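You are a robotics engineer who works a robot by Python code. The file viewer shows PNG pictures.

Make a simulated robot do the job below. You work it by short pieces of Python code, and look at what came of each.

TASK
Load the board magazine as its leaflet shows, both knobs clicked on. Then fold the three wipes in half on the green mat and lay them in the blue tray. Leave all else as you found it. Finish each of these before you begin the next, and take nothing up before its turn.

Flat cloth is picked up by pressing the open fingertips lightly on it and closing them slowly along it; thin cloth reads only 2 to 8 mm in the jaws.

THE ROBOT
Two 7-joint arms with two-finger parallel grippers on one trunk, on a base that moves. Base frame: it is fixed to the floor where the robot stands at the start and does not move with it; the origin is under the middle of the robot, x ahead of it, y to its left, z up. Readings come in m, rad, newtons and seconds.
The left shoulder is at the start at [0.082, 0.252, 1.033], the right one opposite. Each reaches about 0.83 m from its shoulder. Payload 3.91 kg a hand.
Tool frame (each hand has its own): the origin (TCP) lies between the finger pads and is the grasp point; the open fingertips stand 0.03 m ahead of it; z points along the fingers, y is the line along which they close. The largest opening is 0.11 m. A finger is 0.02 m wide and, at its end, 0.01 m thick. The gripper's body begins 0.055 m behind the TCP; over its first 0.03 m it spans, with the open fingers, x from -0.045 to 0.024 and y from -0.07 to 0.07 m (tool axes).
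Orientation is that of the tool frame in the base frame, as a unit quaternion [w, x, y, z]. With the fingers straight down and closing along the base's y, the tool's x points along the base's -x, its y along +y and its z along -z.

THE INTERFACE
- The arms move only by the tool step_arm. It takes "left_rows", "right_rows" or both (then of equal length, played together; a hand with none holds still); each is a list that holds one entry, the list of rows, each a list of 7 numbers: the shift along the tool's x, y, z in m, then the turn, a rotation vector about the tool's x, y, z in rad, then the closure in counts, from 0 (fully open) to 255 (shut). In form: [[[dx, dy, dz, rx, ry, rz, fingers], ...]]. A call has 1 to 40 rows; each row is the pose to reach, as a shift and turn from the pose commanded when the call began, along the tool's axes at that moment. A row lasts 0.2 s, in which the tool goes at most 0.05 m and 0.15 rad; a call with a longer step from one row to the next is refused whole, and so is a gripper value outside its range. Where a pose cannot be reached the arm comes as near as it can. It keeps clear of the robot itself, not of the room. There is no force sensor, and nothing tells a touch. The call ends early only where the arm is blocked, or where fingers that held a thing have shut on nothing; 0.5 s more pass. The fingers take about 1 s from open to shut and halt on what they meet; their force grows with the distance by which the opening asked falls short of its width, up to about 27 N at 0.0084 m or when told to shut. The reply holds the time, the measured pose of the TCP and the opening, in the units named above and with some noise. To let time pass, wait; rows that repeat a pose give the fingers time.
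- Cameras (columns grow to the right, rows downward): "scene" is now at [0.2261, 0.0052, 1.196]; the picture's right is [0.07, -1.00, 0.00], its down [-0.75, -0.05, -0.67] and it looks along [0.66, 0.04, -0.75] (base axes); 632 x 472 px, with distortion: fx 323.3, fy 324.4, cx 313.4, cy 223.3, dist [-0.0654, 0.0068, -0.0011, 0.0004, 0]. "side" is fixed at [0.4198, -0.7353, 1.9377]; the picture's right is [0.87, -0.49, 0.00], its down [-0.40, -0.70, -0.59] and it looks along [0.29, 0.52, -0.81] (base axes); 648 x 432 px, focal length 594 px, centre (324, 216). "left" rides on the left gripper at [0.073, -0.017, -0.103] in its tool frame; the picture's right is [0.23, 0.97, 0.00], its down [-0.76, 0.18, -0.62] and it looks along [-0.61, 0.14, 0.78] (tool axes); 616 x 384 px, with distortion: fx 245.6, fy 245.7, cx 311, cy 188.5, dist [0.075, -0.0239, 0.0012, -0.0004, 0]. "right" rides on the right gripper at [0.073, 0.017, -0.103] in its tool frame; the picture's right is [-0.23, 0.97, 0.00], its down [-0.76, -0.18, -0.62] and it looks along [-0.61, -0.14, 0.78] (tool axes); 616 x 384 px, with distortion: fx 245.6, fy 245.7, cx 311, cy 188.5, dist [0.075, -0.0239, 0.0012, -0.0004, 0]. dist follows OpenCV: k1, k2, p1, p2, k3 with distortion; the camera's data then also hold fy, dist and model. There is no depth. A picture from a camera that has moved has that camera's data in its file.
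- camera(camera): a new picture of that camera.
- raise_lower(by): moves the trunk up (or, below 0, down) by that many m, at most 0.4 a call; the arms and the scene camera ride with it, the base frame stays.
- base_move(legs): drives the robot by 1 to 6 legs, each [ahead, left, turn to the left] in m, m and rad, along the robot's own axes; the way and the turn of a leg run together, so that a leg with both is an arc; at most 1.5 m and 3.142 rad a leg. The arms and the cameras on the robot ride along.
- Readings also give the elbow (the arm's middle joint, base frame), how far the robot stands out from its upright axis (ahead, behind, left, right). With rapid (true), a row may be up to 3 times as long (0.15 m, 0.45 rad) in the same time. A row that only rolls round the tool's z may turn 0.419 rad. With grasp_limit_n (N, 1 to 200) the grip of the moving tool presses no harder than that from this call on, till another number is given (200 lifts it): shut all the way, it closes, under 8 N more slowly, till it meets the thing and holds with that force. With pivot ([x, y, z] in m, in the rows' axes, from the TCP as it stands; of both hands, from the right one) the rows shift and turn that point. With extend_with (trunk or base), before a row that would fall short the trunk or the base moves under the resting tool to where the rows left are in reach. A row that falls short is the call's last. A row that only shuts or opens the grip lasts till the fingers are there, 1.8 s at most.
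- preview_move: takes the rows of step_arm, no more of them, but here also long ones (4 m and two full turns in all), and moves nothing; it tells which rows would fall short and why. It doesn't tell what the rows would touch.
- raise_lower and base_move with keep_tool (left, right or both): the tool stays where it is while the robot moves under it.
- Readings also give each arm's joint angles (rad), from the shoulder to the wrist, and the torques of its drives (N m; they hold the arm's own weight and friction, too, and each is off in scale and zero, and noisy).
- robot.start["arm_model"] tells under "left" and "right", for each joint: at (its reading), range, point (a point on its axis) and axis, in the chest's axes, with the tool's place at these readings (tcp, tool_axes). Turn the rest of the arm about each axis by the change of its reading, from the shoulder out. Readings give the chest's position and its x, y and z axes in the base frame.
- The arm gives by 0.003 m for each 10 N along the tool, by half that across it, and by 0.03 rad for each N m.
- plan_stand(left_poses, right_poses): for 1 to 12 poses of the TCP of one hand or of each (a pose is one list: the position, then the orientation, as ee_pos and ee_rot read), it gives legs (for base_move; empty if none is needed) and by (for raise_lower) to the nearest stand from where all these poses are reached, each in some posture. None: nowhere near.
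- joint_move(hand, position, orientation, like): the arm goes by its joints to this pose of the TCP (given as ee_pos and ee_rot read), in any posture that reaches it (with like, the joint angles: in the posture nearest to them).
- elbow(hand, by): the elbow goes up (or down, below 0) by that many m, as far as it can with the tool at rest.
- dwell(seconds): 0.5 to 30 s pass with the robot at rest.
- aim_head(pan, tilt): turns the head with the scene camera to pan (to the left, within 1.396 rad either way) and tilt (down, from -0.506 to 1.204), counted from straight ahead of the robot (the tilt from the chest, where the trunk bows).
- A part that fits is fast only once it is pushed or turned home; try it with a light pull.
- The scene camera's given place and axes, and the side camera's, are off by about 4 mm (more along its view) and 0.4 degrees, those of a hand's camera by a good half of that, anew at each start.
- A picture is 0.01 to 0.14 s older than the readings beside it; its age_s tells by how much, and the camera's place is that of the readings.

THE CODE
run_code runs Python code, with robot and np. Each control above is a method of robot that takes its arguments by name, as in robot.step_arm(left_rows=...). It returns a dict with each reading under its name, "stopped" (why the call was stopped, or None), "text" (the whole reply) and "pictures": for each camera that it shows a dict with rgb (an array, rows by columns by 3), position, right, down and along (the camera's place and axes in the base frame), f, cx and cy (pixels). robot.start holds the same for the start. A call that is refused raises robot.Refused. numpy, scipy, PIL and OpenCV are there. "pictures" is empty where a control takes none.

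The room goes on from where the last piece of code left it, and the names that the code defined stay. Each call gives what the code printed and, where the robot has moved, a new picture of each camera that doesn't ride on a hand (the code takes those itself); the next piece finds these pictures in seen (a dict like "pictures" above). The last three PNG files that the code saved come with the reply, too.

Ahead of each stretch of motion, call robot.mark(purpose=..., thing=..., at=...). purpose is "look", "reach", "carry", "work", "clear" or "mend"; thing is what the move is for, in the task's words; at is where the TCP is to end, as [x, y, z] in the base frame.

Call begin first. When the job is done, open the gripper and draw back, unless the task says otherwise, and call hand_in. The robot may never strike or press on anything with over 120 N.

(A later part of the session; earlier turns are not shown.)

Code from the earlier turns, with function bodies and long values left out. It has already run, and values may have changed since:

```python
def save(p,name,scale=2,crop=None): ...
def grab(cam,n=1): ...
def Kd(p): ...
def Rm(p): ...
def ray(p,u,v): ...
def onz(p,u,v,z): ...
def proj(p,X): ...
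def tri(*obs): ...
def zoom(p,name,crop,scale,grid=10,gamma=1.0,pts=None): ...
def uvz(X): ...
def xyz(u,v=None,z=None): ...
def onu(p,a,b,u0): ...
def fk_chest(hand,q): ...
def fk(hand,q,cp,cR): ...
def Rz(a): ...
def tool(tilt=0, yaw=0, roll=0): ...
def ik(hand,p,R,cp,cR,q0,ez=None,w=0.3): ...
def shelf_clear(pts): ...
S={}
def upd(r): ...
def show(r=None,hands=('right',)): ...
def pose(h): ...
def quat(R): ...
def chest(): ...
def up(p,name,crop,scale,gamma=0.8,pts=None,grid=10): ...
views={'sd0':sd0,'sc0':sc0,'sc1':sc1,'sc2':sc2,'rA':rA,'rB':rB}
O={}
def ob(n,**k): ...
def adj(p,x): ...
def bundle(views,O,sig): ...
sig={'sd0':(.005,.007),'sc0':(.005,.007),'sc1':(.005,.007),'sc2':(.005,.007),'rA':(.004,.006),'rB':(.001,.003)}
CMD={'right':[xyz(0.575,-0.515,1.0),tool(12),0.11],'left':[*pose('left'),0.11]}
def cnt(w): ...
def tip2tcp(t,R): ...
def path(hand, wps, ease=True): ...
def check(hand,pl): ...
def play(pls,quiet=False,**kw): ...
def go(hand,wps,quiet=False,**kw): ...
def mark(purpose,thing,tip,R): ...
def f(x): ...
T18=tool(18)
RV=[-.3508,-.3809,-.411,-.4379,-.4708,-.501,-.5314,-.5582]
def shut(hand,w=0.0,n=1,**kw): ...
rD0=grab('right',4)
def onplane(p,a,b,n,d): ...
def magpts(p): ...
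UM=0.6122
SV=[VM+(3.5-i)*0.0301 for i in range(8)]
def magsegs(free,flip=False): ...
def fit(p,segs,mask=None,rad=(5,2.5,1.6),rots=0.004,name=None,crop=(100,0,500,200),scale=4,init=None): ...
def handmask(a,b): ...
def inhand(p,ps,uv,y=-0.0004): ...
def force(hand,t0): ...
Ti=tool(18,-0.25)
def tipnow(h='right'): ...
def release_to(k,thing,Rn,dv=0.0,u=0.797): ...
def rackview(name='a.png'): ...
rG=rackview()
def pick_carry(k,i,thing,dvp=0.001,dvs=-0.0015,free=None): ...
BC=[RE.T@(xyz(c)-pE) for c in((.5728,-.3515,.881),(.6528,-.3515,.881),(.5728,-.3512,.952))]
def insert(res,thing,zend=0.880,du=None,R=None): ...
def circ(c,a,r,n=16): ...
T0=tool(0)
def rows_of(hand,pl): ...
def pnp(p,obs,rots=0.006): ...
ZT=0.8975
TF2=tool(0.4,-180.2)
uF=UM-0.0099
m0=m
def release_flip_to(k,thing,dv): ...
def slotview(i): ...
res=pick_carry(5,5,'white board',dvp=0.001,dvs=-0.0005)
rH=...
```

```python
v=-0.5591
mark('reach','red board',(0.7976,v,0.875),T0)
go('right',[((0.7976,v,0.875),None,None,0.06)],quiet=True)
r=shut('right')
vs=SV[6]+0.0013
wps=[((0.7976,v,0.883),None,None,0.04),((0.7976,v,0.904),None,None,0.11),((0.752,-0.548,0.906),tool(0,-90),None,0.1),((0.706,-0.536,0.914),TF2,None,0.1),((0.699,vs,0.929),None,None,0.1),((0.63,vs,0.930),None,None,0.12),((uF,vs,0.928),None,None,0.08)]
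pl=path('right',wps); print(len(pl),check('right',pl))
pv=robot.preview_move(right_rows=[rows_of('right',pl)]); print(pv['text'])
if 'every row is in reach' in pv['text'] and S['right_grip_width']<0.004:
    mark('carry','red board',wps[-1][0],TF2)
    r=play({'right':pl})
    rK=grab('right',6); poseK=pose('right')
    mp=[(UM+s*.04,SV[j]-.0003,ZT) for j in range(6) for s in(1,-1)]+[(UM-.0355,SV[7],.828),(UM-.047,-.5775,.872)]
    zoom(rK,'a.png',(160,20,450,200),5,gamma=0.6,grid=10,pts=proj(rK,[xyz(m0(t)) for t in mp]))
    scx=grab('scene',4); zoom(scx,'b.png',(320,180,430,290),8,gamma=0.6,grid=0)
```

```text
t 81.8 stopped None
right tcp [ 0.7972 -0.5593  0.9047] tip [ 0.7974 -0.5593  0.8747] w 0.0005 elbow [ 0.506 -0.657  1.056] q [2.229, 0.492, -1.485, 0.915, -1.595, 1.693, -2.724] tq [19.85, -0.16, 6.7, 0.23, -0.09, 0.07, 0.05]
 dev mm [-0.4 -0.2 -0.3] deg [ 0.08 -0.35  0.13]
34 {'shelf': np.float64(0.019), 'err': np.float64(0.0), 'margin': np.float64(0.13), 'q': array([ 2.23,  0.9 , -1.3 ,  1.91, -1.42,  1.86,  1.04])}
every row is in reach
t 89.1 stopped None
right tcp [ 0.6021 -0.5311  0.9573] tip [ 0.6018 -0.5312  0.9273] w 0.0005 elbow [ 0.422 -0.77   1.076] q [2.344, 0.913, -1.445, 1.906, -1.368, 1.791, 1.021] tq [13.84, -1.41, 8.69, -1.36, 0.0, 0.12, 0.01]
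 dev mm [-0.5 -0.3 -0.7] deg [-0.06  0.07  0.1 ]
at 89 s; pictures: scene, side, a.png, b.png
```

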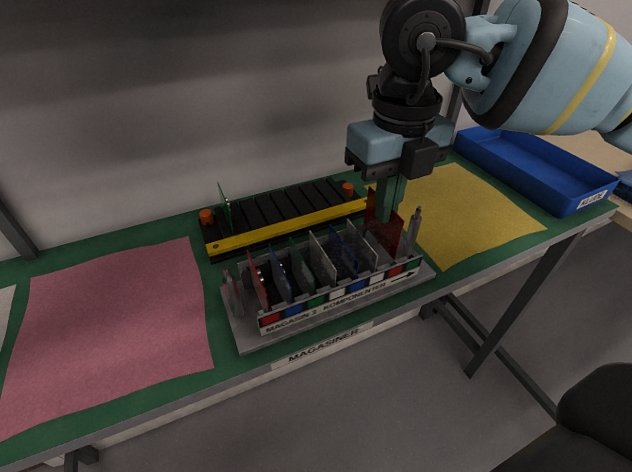

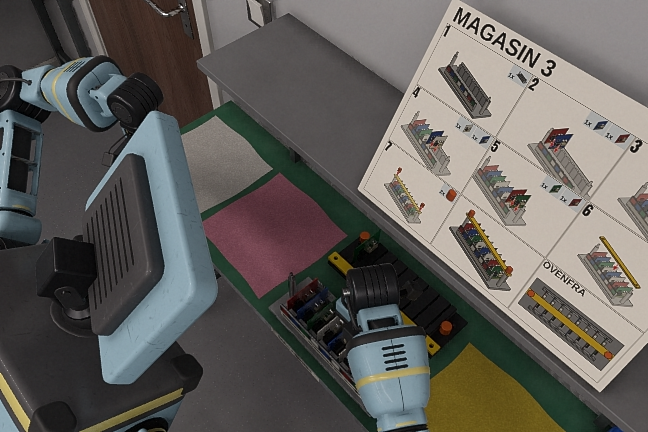

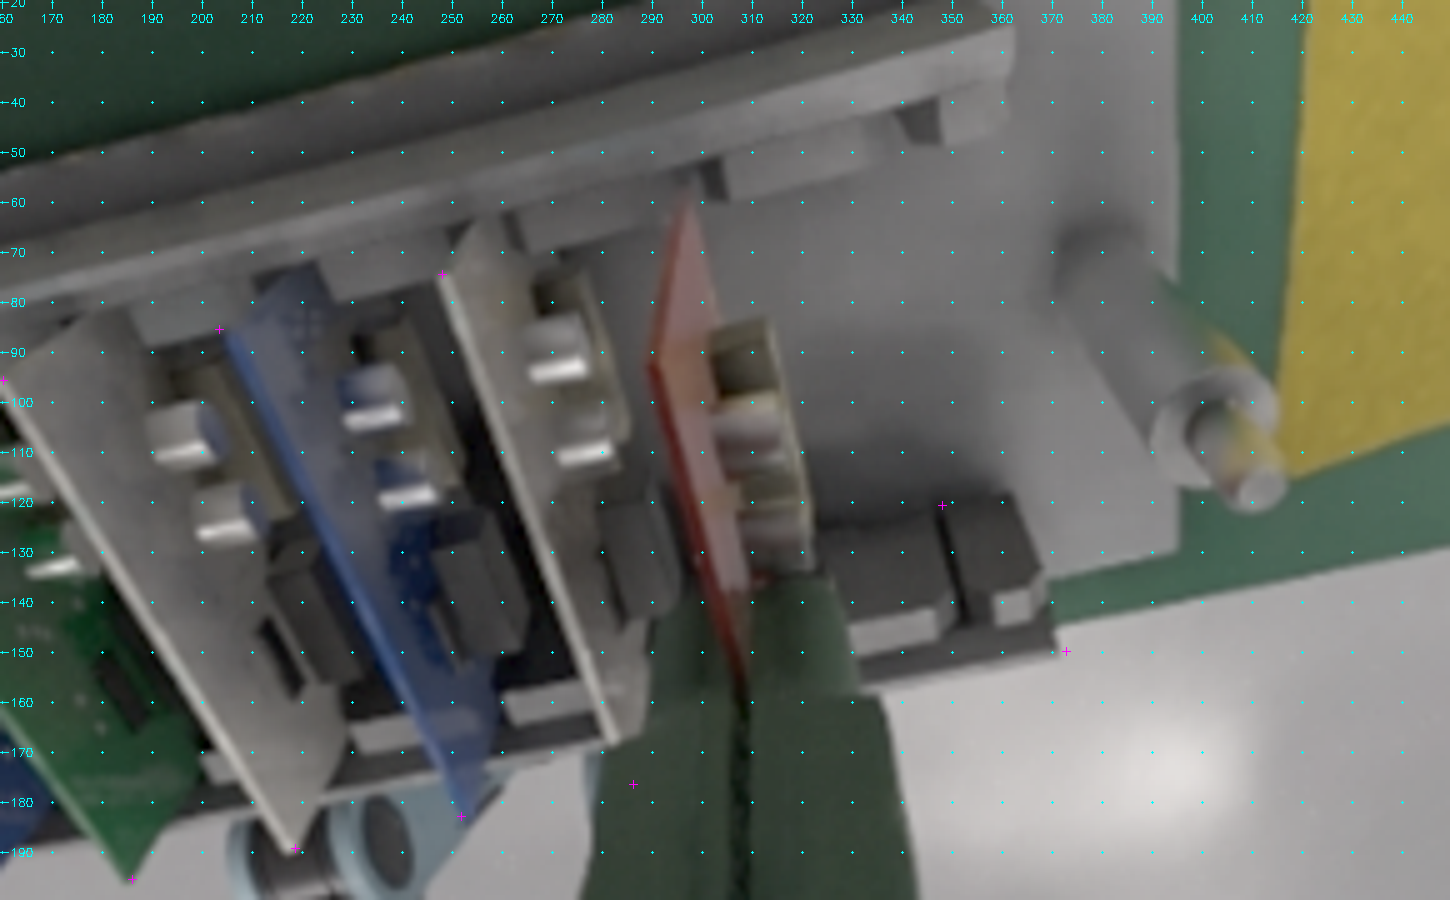

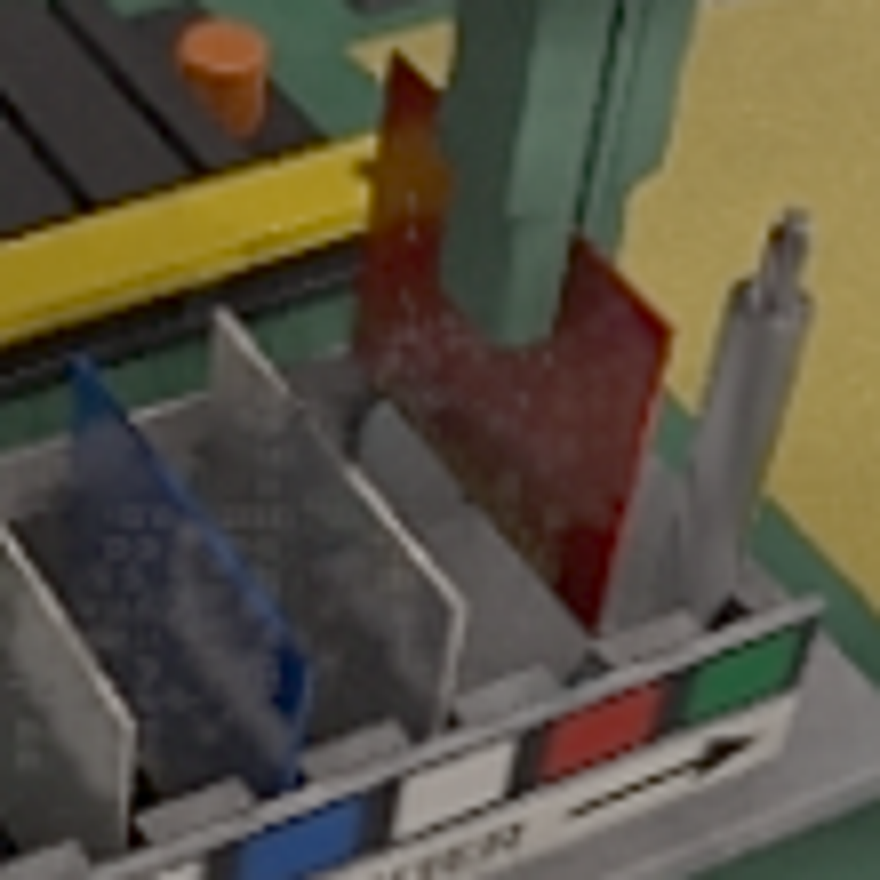

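```python
vF2=vs+0.0006
mark('carry','red board',(uF,vF2,0.8787),TF2)
r=go('right',[((uF,vF2,0.924),None,None,0.03),((uF,vF2,0.908),None,None,0.03),((uF,vF2,0.885),None,None,0.045),((uF,vF2,0.8787),None,None,0.02)])
p=grab('right',4); zoom(p,'c.png',(160,0,450,240),3,gamma=0.6,grid=0)
if not r['stopped'] and abs(uvz(pose('right')[0]-CMD['right'][0])[2])<0.0015:
    p=release_flip_to(0,'green board',0.001)
```

```text
t 91.1 stopped None
right tcp [ 0.602  -0.5306  0.9081] tip [ 0.6017 -0.5306  0.8781] w 0.0005 elbow [ 0.42  -0.774  1.054] q [2.251, 0.932, -1.477, 1.95, -1.452, 1.71, 1.026] tq [14.35, -0.58, 8.47, -0.81, 0.08, 0.1, 0.02]
 dev mm [-0.5 -0.4 -0.6] deg [-0.05  0.18  0.1 ]
29 {'shelf': np.float64(0.035), 'err': np.float64(0.0), 'margin': np.float64(0.17), 'q': array([ 2.21,  0.24, -1.38,  1.19, -1.85,  1.59, -2.22])}
every row is in reach
t 97.9 stopped None
right tcp [ 0.7875 -0.3501  0.9338] tip [ 0.7968 -0.3501  0.9053] w 0.0154 elbow [ 0.527 -0.579  1.073] q [2.285, 0.253, -1.506, 1.196, -1.749, 1.515, -2.206] tq [19.87, 0.61, 8.01, -0.03, -0.34, -0.26, 0.11]
 dev mm [-0.2 -0.3 -0.7] deg [-0.06  0.07  0.16]
at 98 s; pictures: scene, side, c.png, a.png
```

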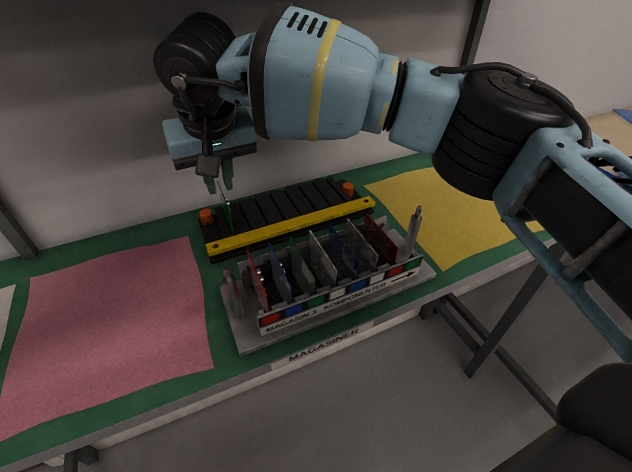

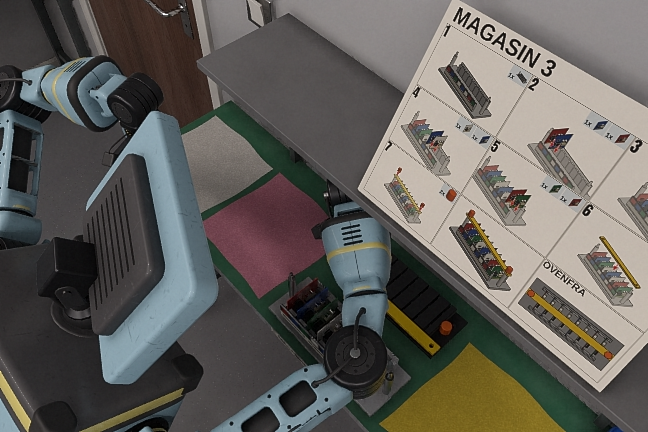

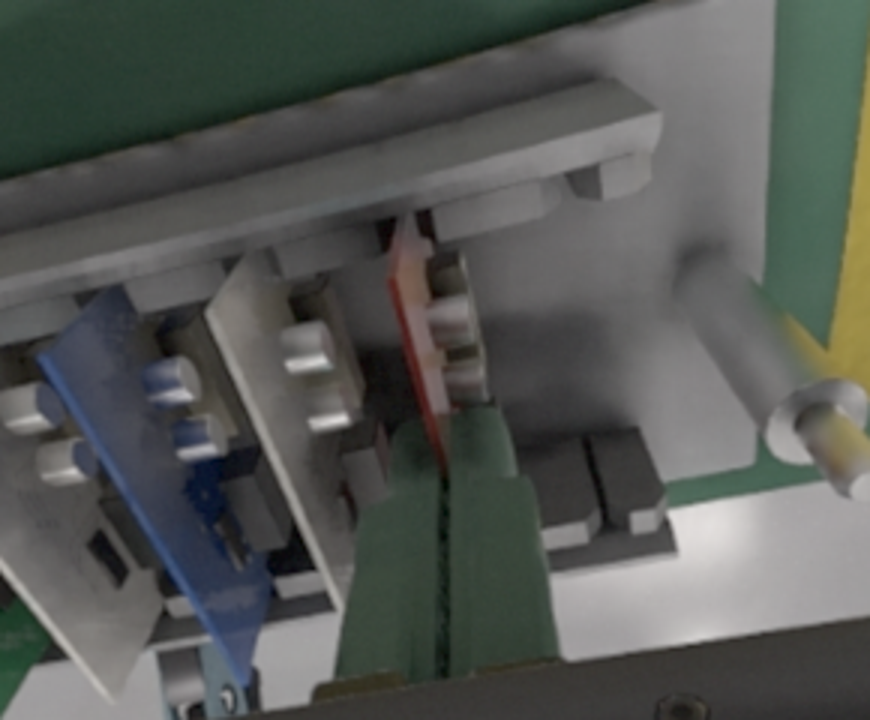

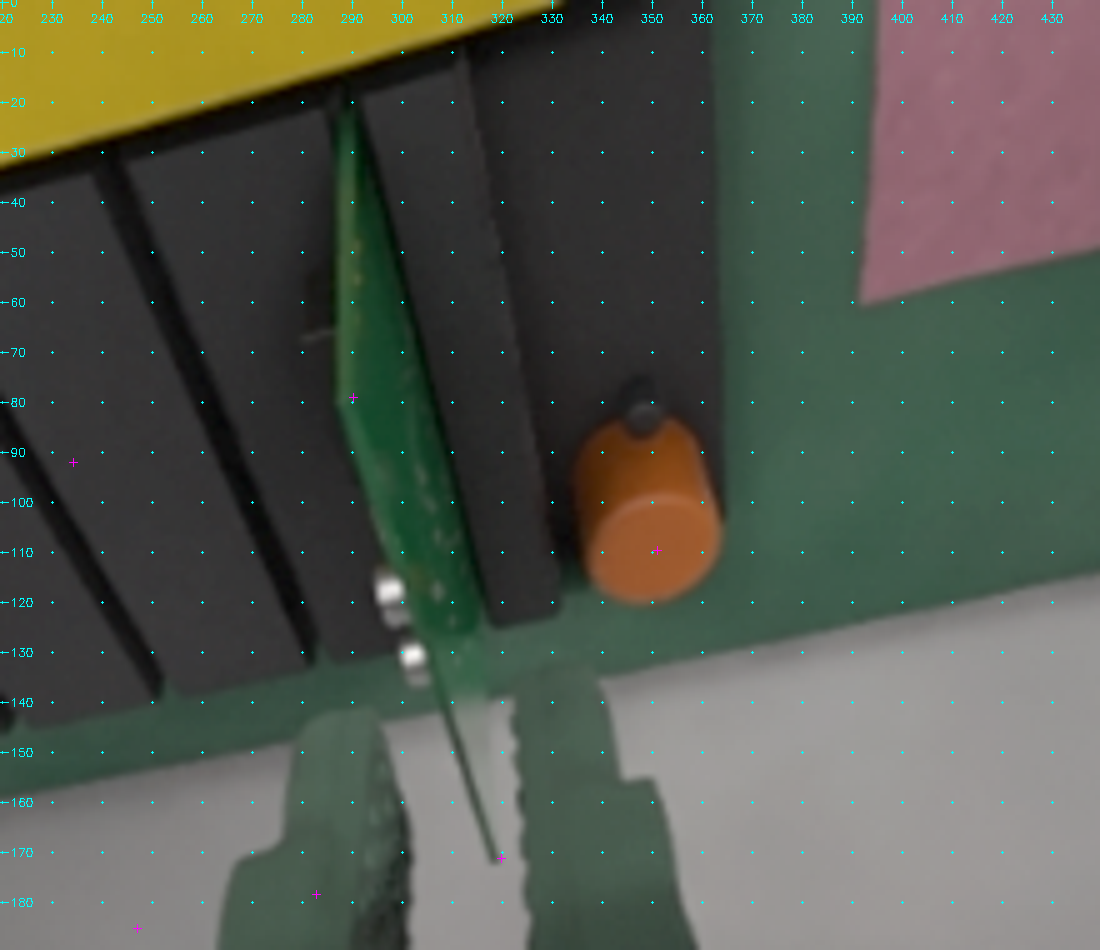

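```python
rKn=p
v=RV[0]+0.0005; vs=SV[7]-0.0002
mark('reach','green board',(0.797,v,0.877),T18)
go('right',[((0.797,v,0.877),None,None,0.06)],quiet=True)
r=shut('right')
wps=[((0.797,v,0.885),None,None,0.04),((0.797,v,0.905),None,None,0.1),((0.785,v-0.025,0.914),None,None,0.15),((0.725,-0.535,0.931),None,None,0.2),((0.705,vs,0.933),None,None,0.12),((0.64,vs,0.934),Ti,None,0.13),((UM-0.0003,vs,0.934),None,None,0.08)]
pl=path('right',wps); print(len(pl),check('right',pl))
if S['right_grip_width']<0.004:
    mark('carry','green board',wps[-1][0],Ti)
    r=play({'right':pl}); res=slotview(7)
```

```text
t 99.5 stopped None
right tcp [ 0.7874 -0.3499  0.9053] tip [ 0.7967 -0.3499  0.8768] w 0.0005 elbow [ 0.528 -0.582  1.058] q [2.241, 0.264, -1.527, 1.22, -1.778, 1.473, -2.185] tq [19.24, 0.38, 8.31, -0.22, -0.31, -0.13, 0.04]
 dev mm [-0.3  0.4 -0.2] deg [0.07 0.05 0.06]
15 {'shelf': np.float64(0.028), 'err': np.float64(0.0), 'margin': np.float64(0.34), 'q': array([ 2.27,  1.09, -1.33,  2.13, -1.62,  1.67, -2.12])}
t 103.0 stopped None
right tcp [ 0.602  -0.5622  0.9623] tip [ 0.6114 -0.5622  0.9338] w 0.0005 elbow [ 0.371 -0.808  1.07 ] q [2.36, 1.101, -1.431, 2.135, -1.6, 1.627, -2.114] tq [11.25, -1.1, 8.32, -1.33, -0.21, -0.07, 0.09]
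 dev mm [-0.6  0.2 -0.2] deg [ 0.12 -0.18 -0.14]
n 10 in 10 rms 0.08 rot [ 0.01 -0.    0.24]
slot [[571.8, -561.4, 862.2], [611.8, -561.6, 862.2], [651.8, -561.8, 862.2]]
board [[571.4, -561.9, 881.0], [651.4, -562.4, 881.0], [571.3, -562.1, 952.0]]
at 103 s; pictures: scene, side, a.png
```

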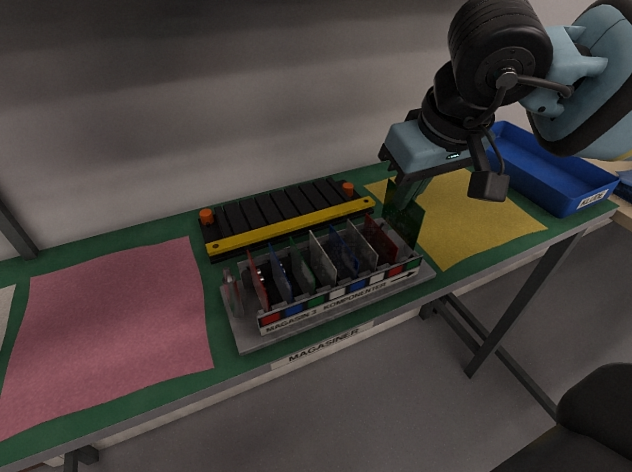

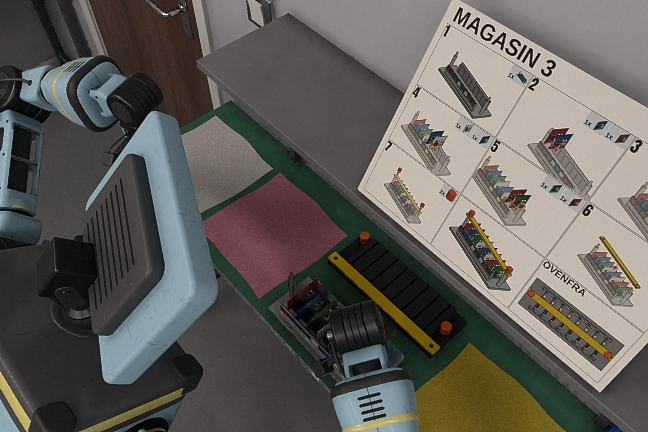

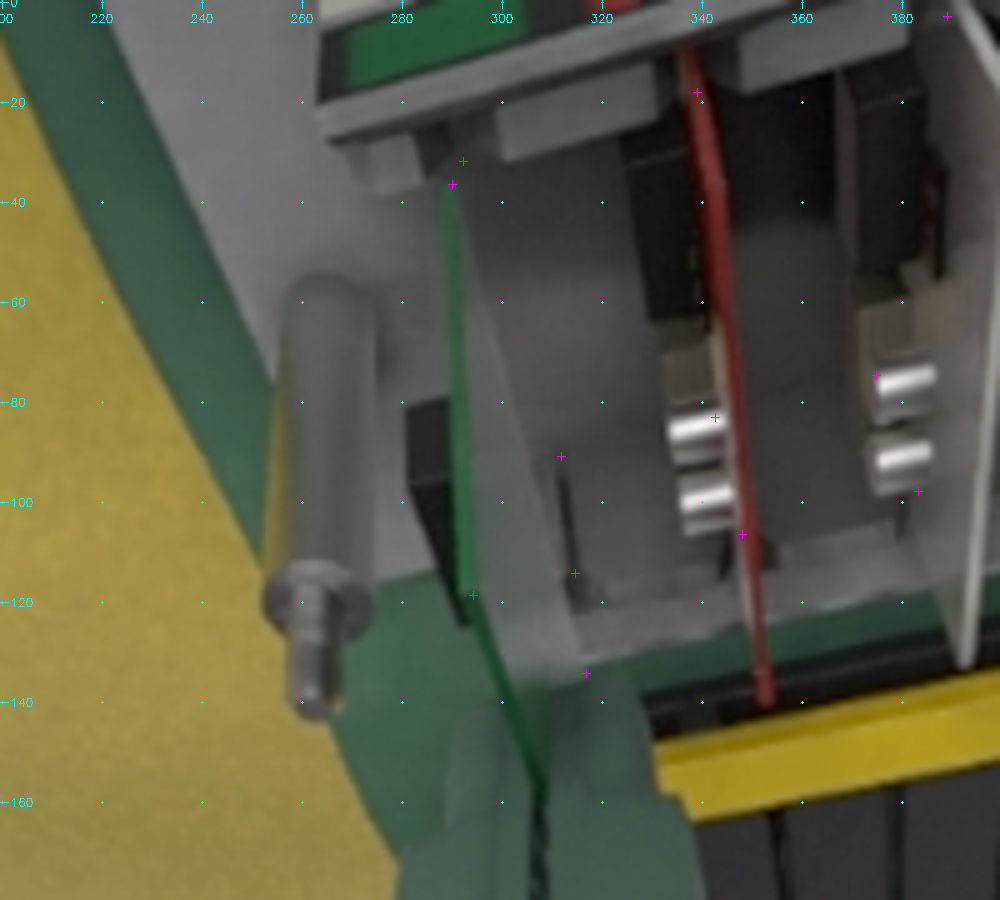

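```python
ok=insert(res,'green board',zend=0.8797); print(ok)
zoom(rKn,'a.png',(280,0,440,140),8,gamma=0.45)
zoom(rH,'b.png',(200,0,360,160),8,gamma=0.45)
```

```text
corr -0.0001 0.0006
t 104.9 stopped None
right tcp [ 0.6022 -0.5612  0.909 ] tip [ 0.6115 -0.5612  0.8805] w 0.0005 elbow [ 0.368 -0.812  1.049] q [2.248, 1.126, -1.473, 2.178, -1.716, 1.534, -2.087] tq [9.57, -0.36, 6.98, -0.46, -0.21, -0.2, 0.06]
 dev mm [-0.3  0.5  0.8] deg [ 0.13 -0.07 -0.14]
True
at 105 s; pictures: scene, side, c.png, a.png, b.png
```

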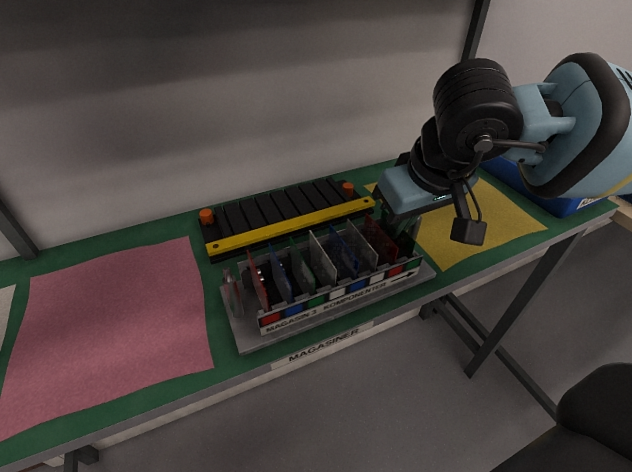

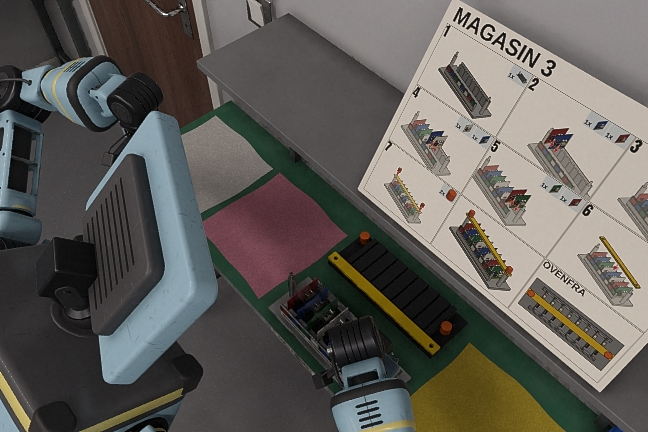

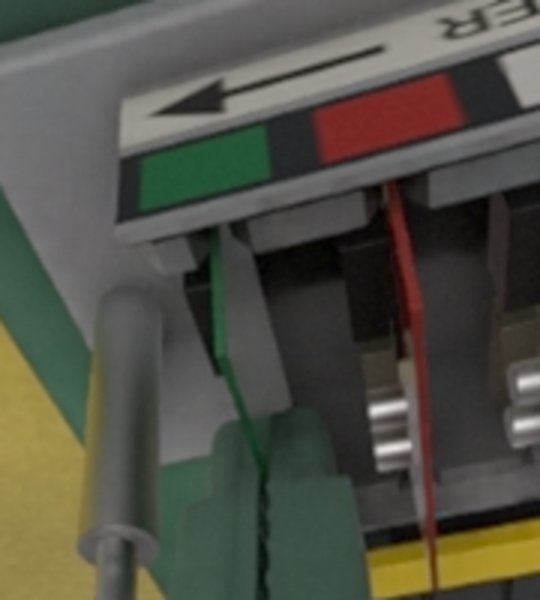

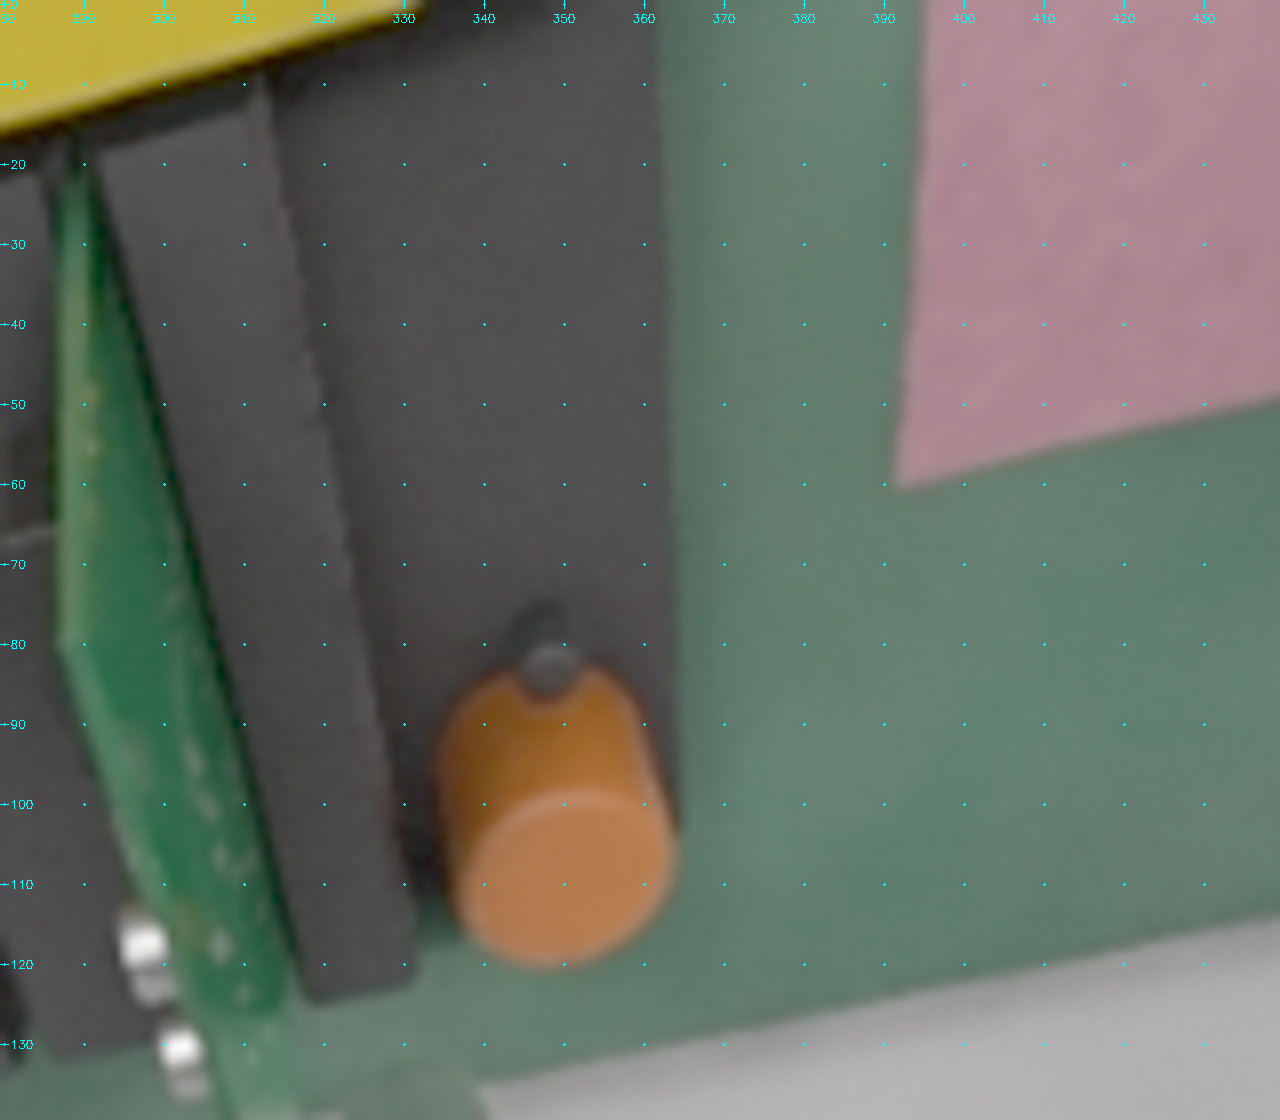

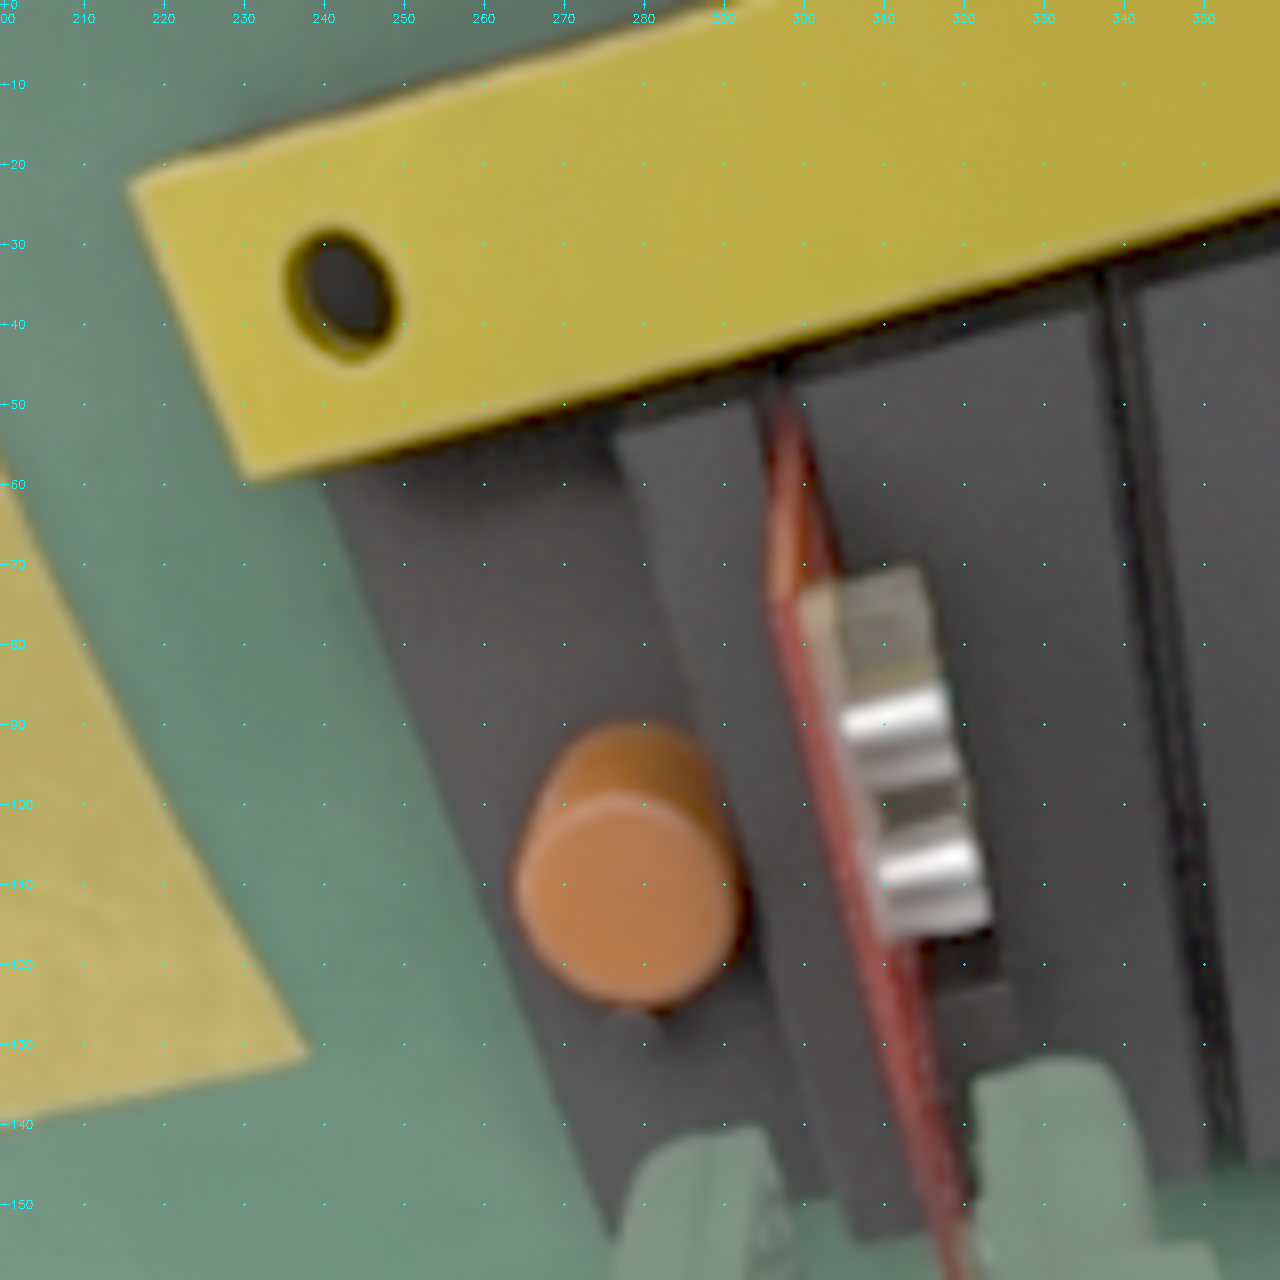

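```python
views.update(rH=rH,rKn=rKn,rD0=rD0,rG=rG); 
for k in('rH','rKn','rD0','rG'): sig[k]=(.001,.004)
ob('rkNR',rH=(276.3,53.5),rC=(222,37.5),rD0=(215.5,64.5))
ob('barFR',rH=(230.3,59.8),rC=(168,46.2),rB=(272,184.7),rD0=(155.5,73.7))
ob('barNR',rH=(215.3,22),rC=(141.3,5.5))
ob('holeR',rH=(242.2,36.3),rD0=(163,47.7)); ob('knobR',rH=(277.8,112.2)); ob('yelBL',rH=(238.7,131.3),rD0=(188,133))
ob('knobL',rKn=(350,109.3),rG=(429,89.3)); ob('pinkBR',rKn=(391.2,60.7)); ob('n0',rKn=(287.8,80),rG=(416,43.7)); ob('f0',rKn=(318.7,172.3),rG=(401,155))
ob('n1',rG=(351.5,62)); ob('f1',rG=(359.7,163.3)); ob('f2',rG=(320.7,171)); ob('n2',rG=(290.7,78.5)); ob('n3',rG=(241.3,91))
ob('n7',rH=(297,74.7)); ob('n4',rD0=(436,84)); ob('f4',rD0=(411.5,187.5))
W,VA=bundle(views,O,sig)
for n in ('rkNR','barFR','barNR','holeR','holeL','knobL','knobR','pinL','pinR','shL','shR','pinkBR','yelBL','n0','n7'): print(n,(uvz(W[n])*1000).round(1))
print('rack L',uvz(onz(VA['rKn'],312.5,11.5,W['rkNR'][2])).round(4),uvz(onz(VA['rKn'],331.7,122,W['rkNR'][2])).round(4),uvz(onz(VA['rH'],306.3,155,W['rkNR'][2])).round(4))
print('hole',[uvz(onz(VA['rH'],*uv,W['holeR'][2])).round(4) for uv in((234.8,35),(249.6,38),(241,27.6),(243.5,45))])
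print('knob',[uvz(onz(VA['rH'],*uv,W['knobR'][2])).round(4) for uv in((264,110),(292,113),(277,98.5),(279,125.8))])
print('knob base',uvz(onu(VA['rH'],279,89.5,uvz(W['knobR'])[0]-0.011)).round(4))
print('bar front lower',uvz(onu(VA['rB'],266.5,170.3,uvz(W['barNR'])[0])).round(4),uvz(onu(VA['rB'],266,174.7,uvz(W['barNR'])[0])).round(4))
```

```text
sd0 [ 6.6 -1.2  2.8] [-0.14  0.02 -0.12] rms 0.54 [('f0', np.float64(1.0)), ('n7', np.float64(1.1)), ('pinkFR', np.float64(1.1))]
sc0 [ 4.4 -0.8 -1.6] [ 0.05  0.17 -0.32] rms 0.4 [('yelFL', np.float64(1.4))]
sc1 [ 6.6 -2.3 -1. ] [ 0.04  0.17 -0.35] rms 0.38 []
sc2 [ 5.5 -1.6 -3.1] [ 0.07  0.12 -0.37] rms 0.45 [('n0', np.float64(1.1)), ('yelFL', np.float64(1.1))]
rA [4.1 0.3 4.2] [0.04 0.13 0.19] rms 0.51 []
rB [-0.3  0.4  0.6] [ 0.02 -0.4  -0.03] rms 0.46 [('n2', np.float64(2.0)), ('pinkBR', np.float64(1.0))]
rC [-0.2 -0.3 -0.2] [-0.15 -0.03  0.05] rms 0.24 []
rE [-0.2  0.5  0.9] [ 0.14 -0.06  0.26] rms 0.53 [('sb0', np.float64(1.1)), ('sb1', np.float64(1.1))]
rH [ 0.3 -0.   0.1] [-0.07 -0.17 -0.1 ] rms 0.41 []
rKn [-0.5  0.7 -0.1] [0.02 0.01 0.  ] rms 0.35 []
rD0 [-0.6 -1.  -0.1] [-0.01 -0.01  0.18] rms 0.52 []
rG [ 0.3 -0.1 -0.5] [ 0.07  0.02 -0.03] rms 0.1 []
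rkNR [ 754.  -574.6  838.6]
barFR [ 749.9 -607.5  841.9]
barNR [ 727.9 -606.5  843.4]
holeR [ 738.7 -594.   841.5]
holeL [ 738.5 -317.5  841.1]
knobL [ 825.2 -318.4  844.2]
knobR [ 792.9 -586.2  843.4]
pinL [ 613.2 -319.2  916.5]
pinR [ 612.2 -595.1  916.5]
shL [ 613.5 -318.3  898.4]
shR [ 611.4 -594.5  899.1]
pinkBR [ 809.9 -279.6  816.2]
yelBL [ 812.4 -635.3  816.6]
n0 [ 756.2 -351.8  894.4]
n7 [ 757.7 -558.4  893.2]
rack L [ 0.7527 -0.3341  0.8386] [ 0.8385 -0.3349  0.8386] [ 0.84   -0.574   0.8386]
hole [array([ 0.737 , -0.5982,  0.8415]), array([ 0.7408, -0.5891,  0.8415]), array([ 0.7341, -0.5924,  0.8415]), array([ 0.7436, -0.5948,  0.8415])]
knob [array([ 0.7888, -0.5965,  0.8434]), array([ 0.7962, -0.5752,  0.8434]), array([ 0.7825, -0.5834,  0.8434]), array([ 0.8044, -0.5889,  0.8434])]
knob base [ 0.7819 -0.5836  0.8231]
bar front lower [ 0.7279 -0.608   0.8323] [ 0.7279 -0.6082  0.841 ]
at 105 s; pictures: none, as the robot has not moved
```

```python
sd1=grab('side',10); sdA=dict(VA['sd0']); sdA['rgb']=sd1['rgb']
cand=[xyz(0.84,-0.574,z) for z in(0.8235,0.8355,0.8385)]
zoom(sdA,'a.png',(400,270,480,360),12,gamma=0.4,pts=proj(sdA,[xyz(.7275,-.6065,.8415),xyz(.7495,-.6065,.8415)]))
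zoom(sdA,'b.png',(320,220,410,290),12,gamma=0.4)
```

```text
at 105 s; pictures: a.png, b.png
```

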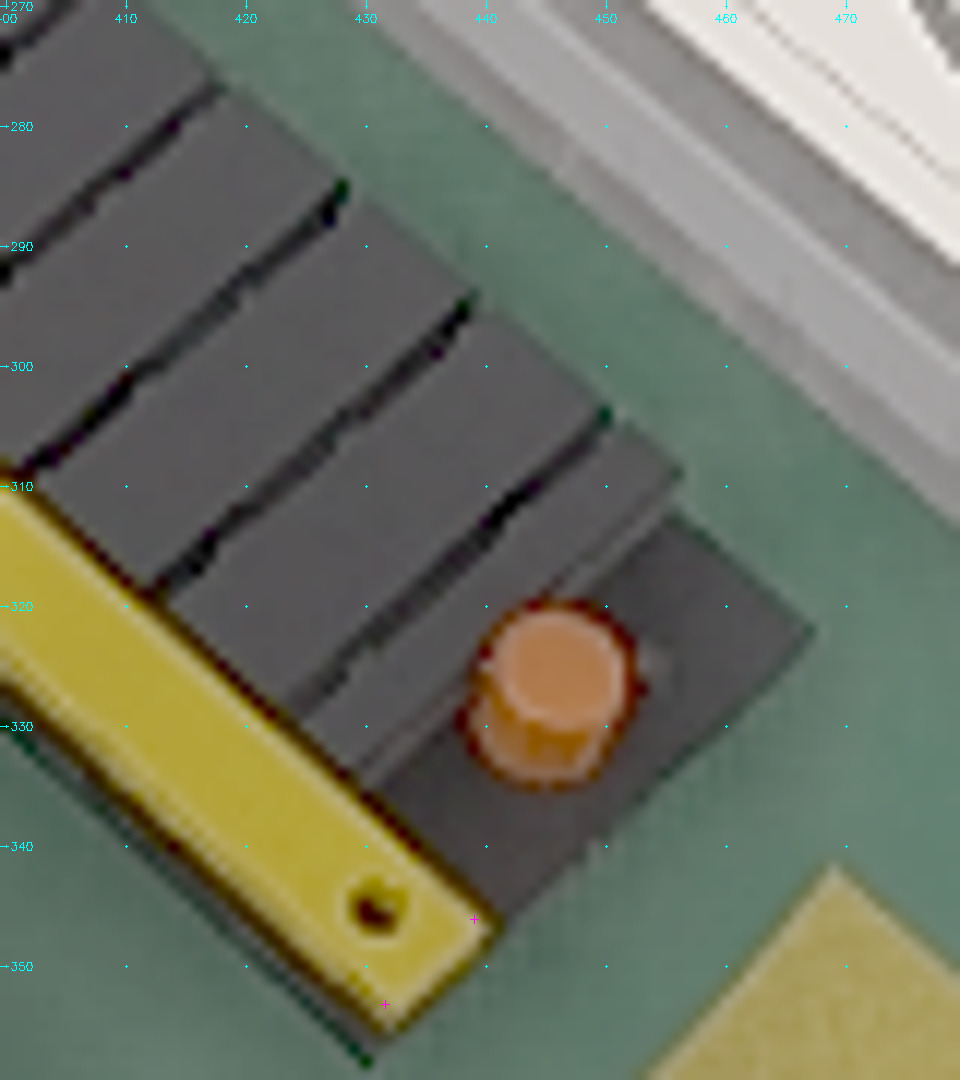

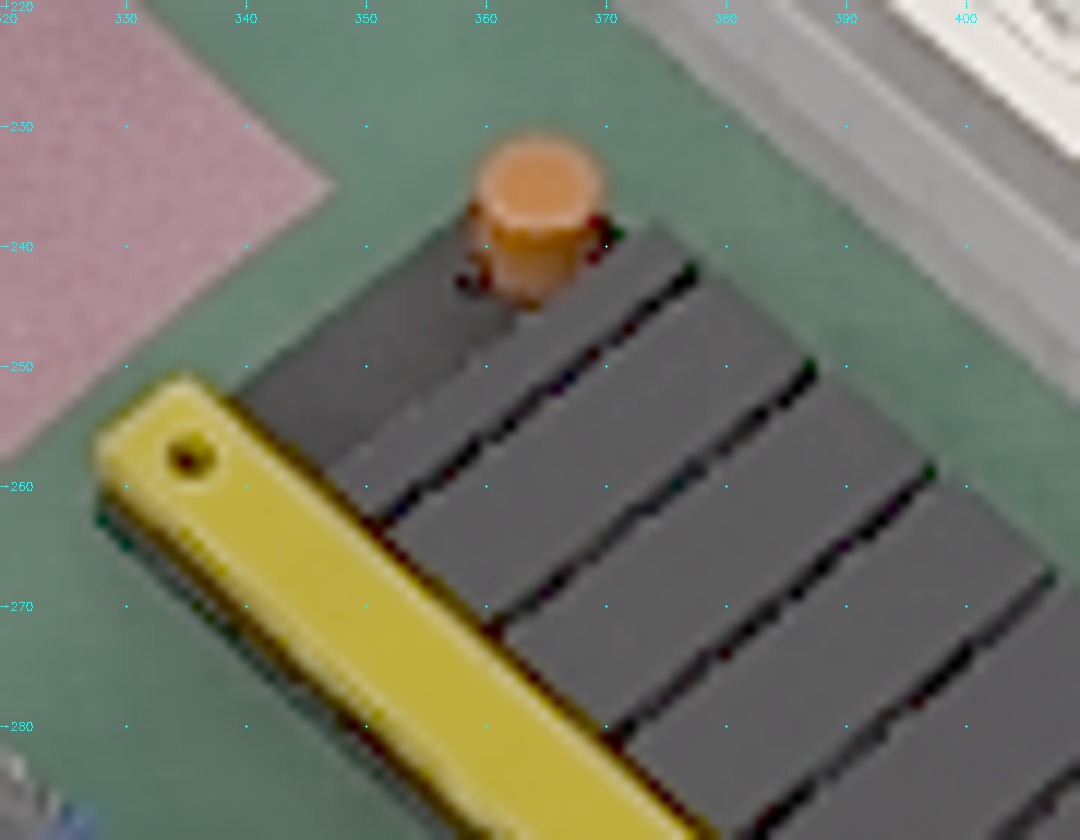

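```python
for o in([(sdA,456.6,308.7),(VA['rH'],306.3,155)],[(sdA,374.3,237.7),(VA['rKn'],331.7,122)],[(sdA,467.7,322),(VA['rC'],240.3,131.7)]):
    X,e=tri(*o); print(uvz(X).round(4),np.round(e,4))
TB=tool(0,-90)
t=tipnow()
mark('clear','green board',(t[0],t[1],0.91),CMD['right'][1])
shut('right',0.016,quiet=True)
wps=[((t[0],t[1],0.908),None,None,0.08),((0.66,-0.53,0.915),tool(9,-40),None,0.2),((0.712,-0.48,0.905),tool(2,-78),0.036,0.2),((0.734,-0.4572,0.865),TB,0.04,0.12)]
pl=path('right',wps); print(len(pl),check('right',pl))
pv=robot.preview_move(right_rows=[rows_of('right',pl)]); print(pv['text'])
if 'every row is in reach' in pv['text']:
    mark('reach','yellow bar',wps[-1][0],TB); play({'right':pl})
    rL=grab('right',6); poseL=pose('right')
    zoom(rL,'a.png',(130,0,500,250),4,gamma=0.55,grid=10)
    scL=grab('scene',6); zoom(scL,'b.png',(190,160,450,365),5,gamma=0.6,grid=0)
```

```text
[ 0.8424 -0.5747  0.8344] [0. 0.]
[ 0.8417 -0.335   0.8351] [0. 0.]
[ 0.8424 -0.6073  0.8219] [0. 0.]
17 {'shelf': np.float64(0.038), 'err': np.float64(0.0), 'margin': np.float64(0.15), 'q': array([ 2.21,  0.51, -1.48,  1.33, -1.56,  1.69, -0.75])}
every row is in reach
t 109.5 stopped None
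right tcp [ 0.7334 -0.4567  0.8942] tip [ 0.7334 -0.4568  0.8642] w 0.0384 elbow [ 0.504 -0.66   1.052] q [2.222, 0.506, -1.508, 1.333, -1.545, 1.676, -0.747] tq [19.29, 0.47, 8.32, 0.3, -0.12, -0.07, 0.05]
 dev mm [-0.6  0.5 -0.8] deg [-0.16  0.02  0.09]
at 109 s; pictures: scene, side, a.png, b.png
```

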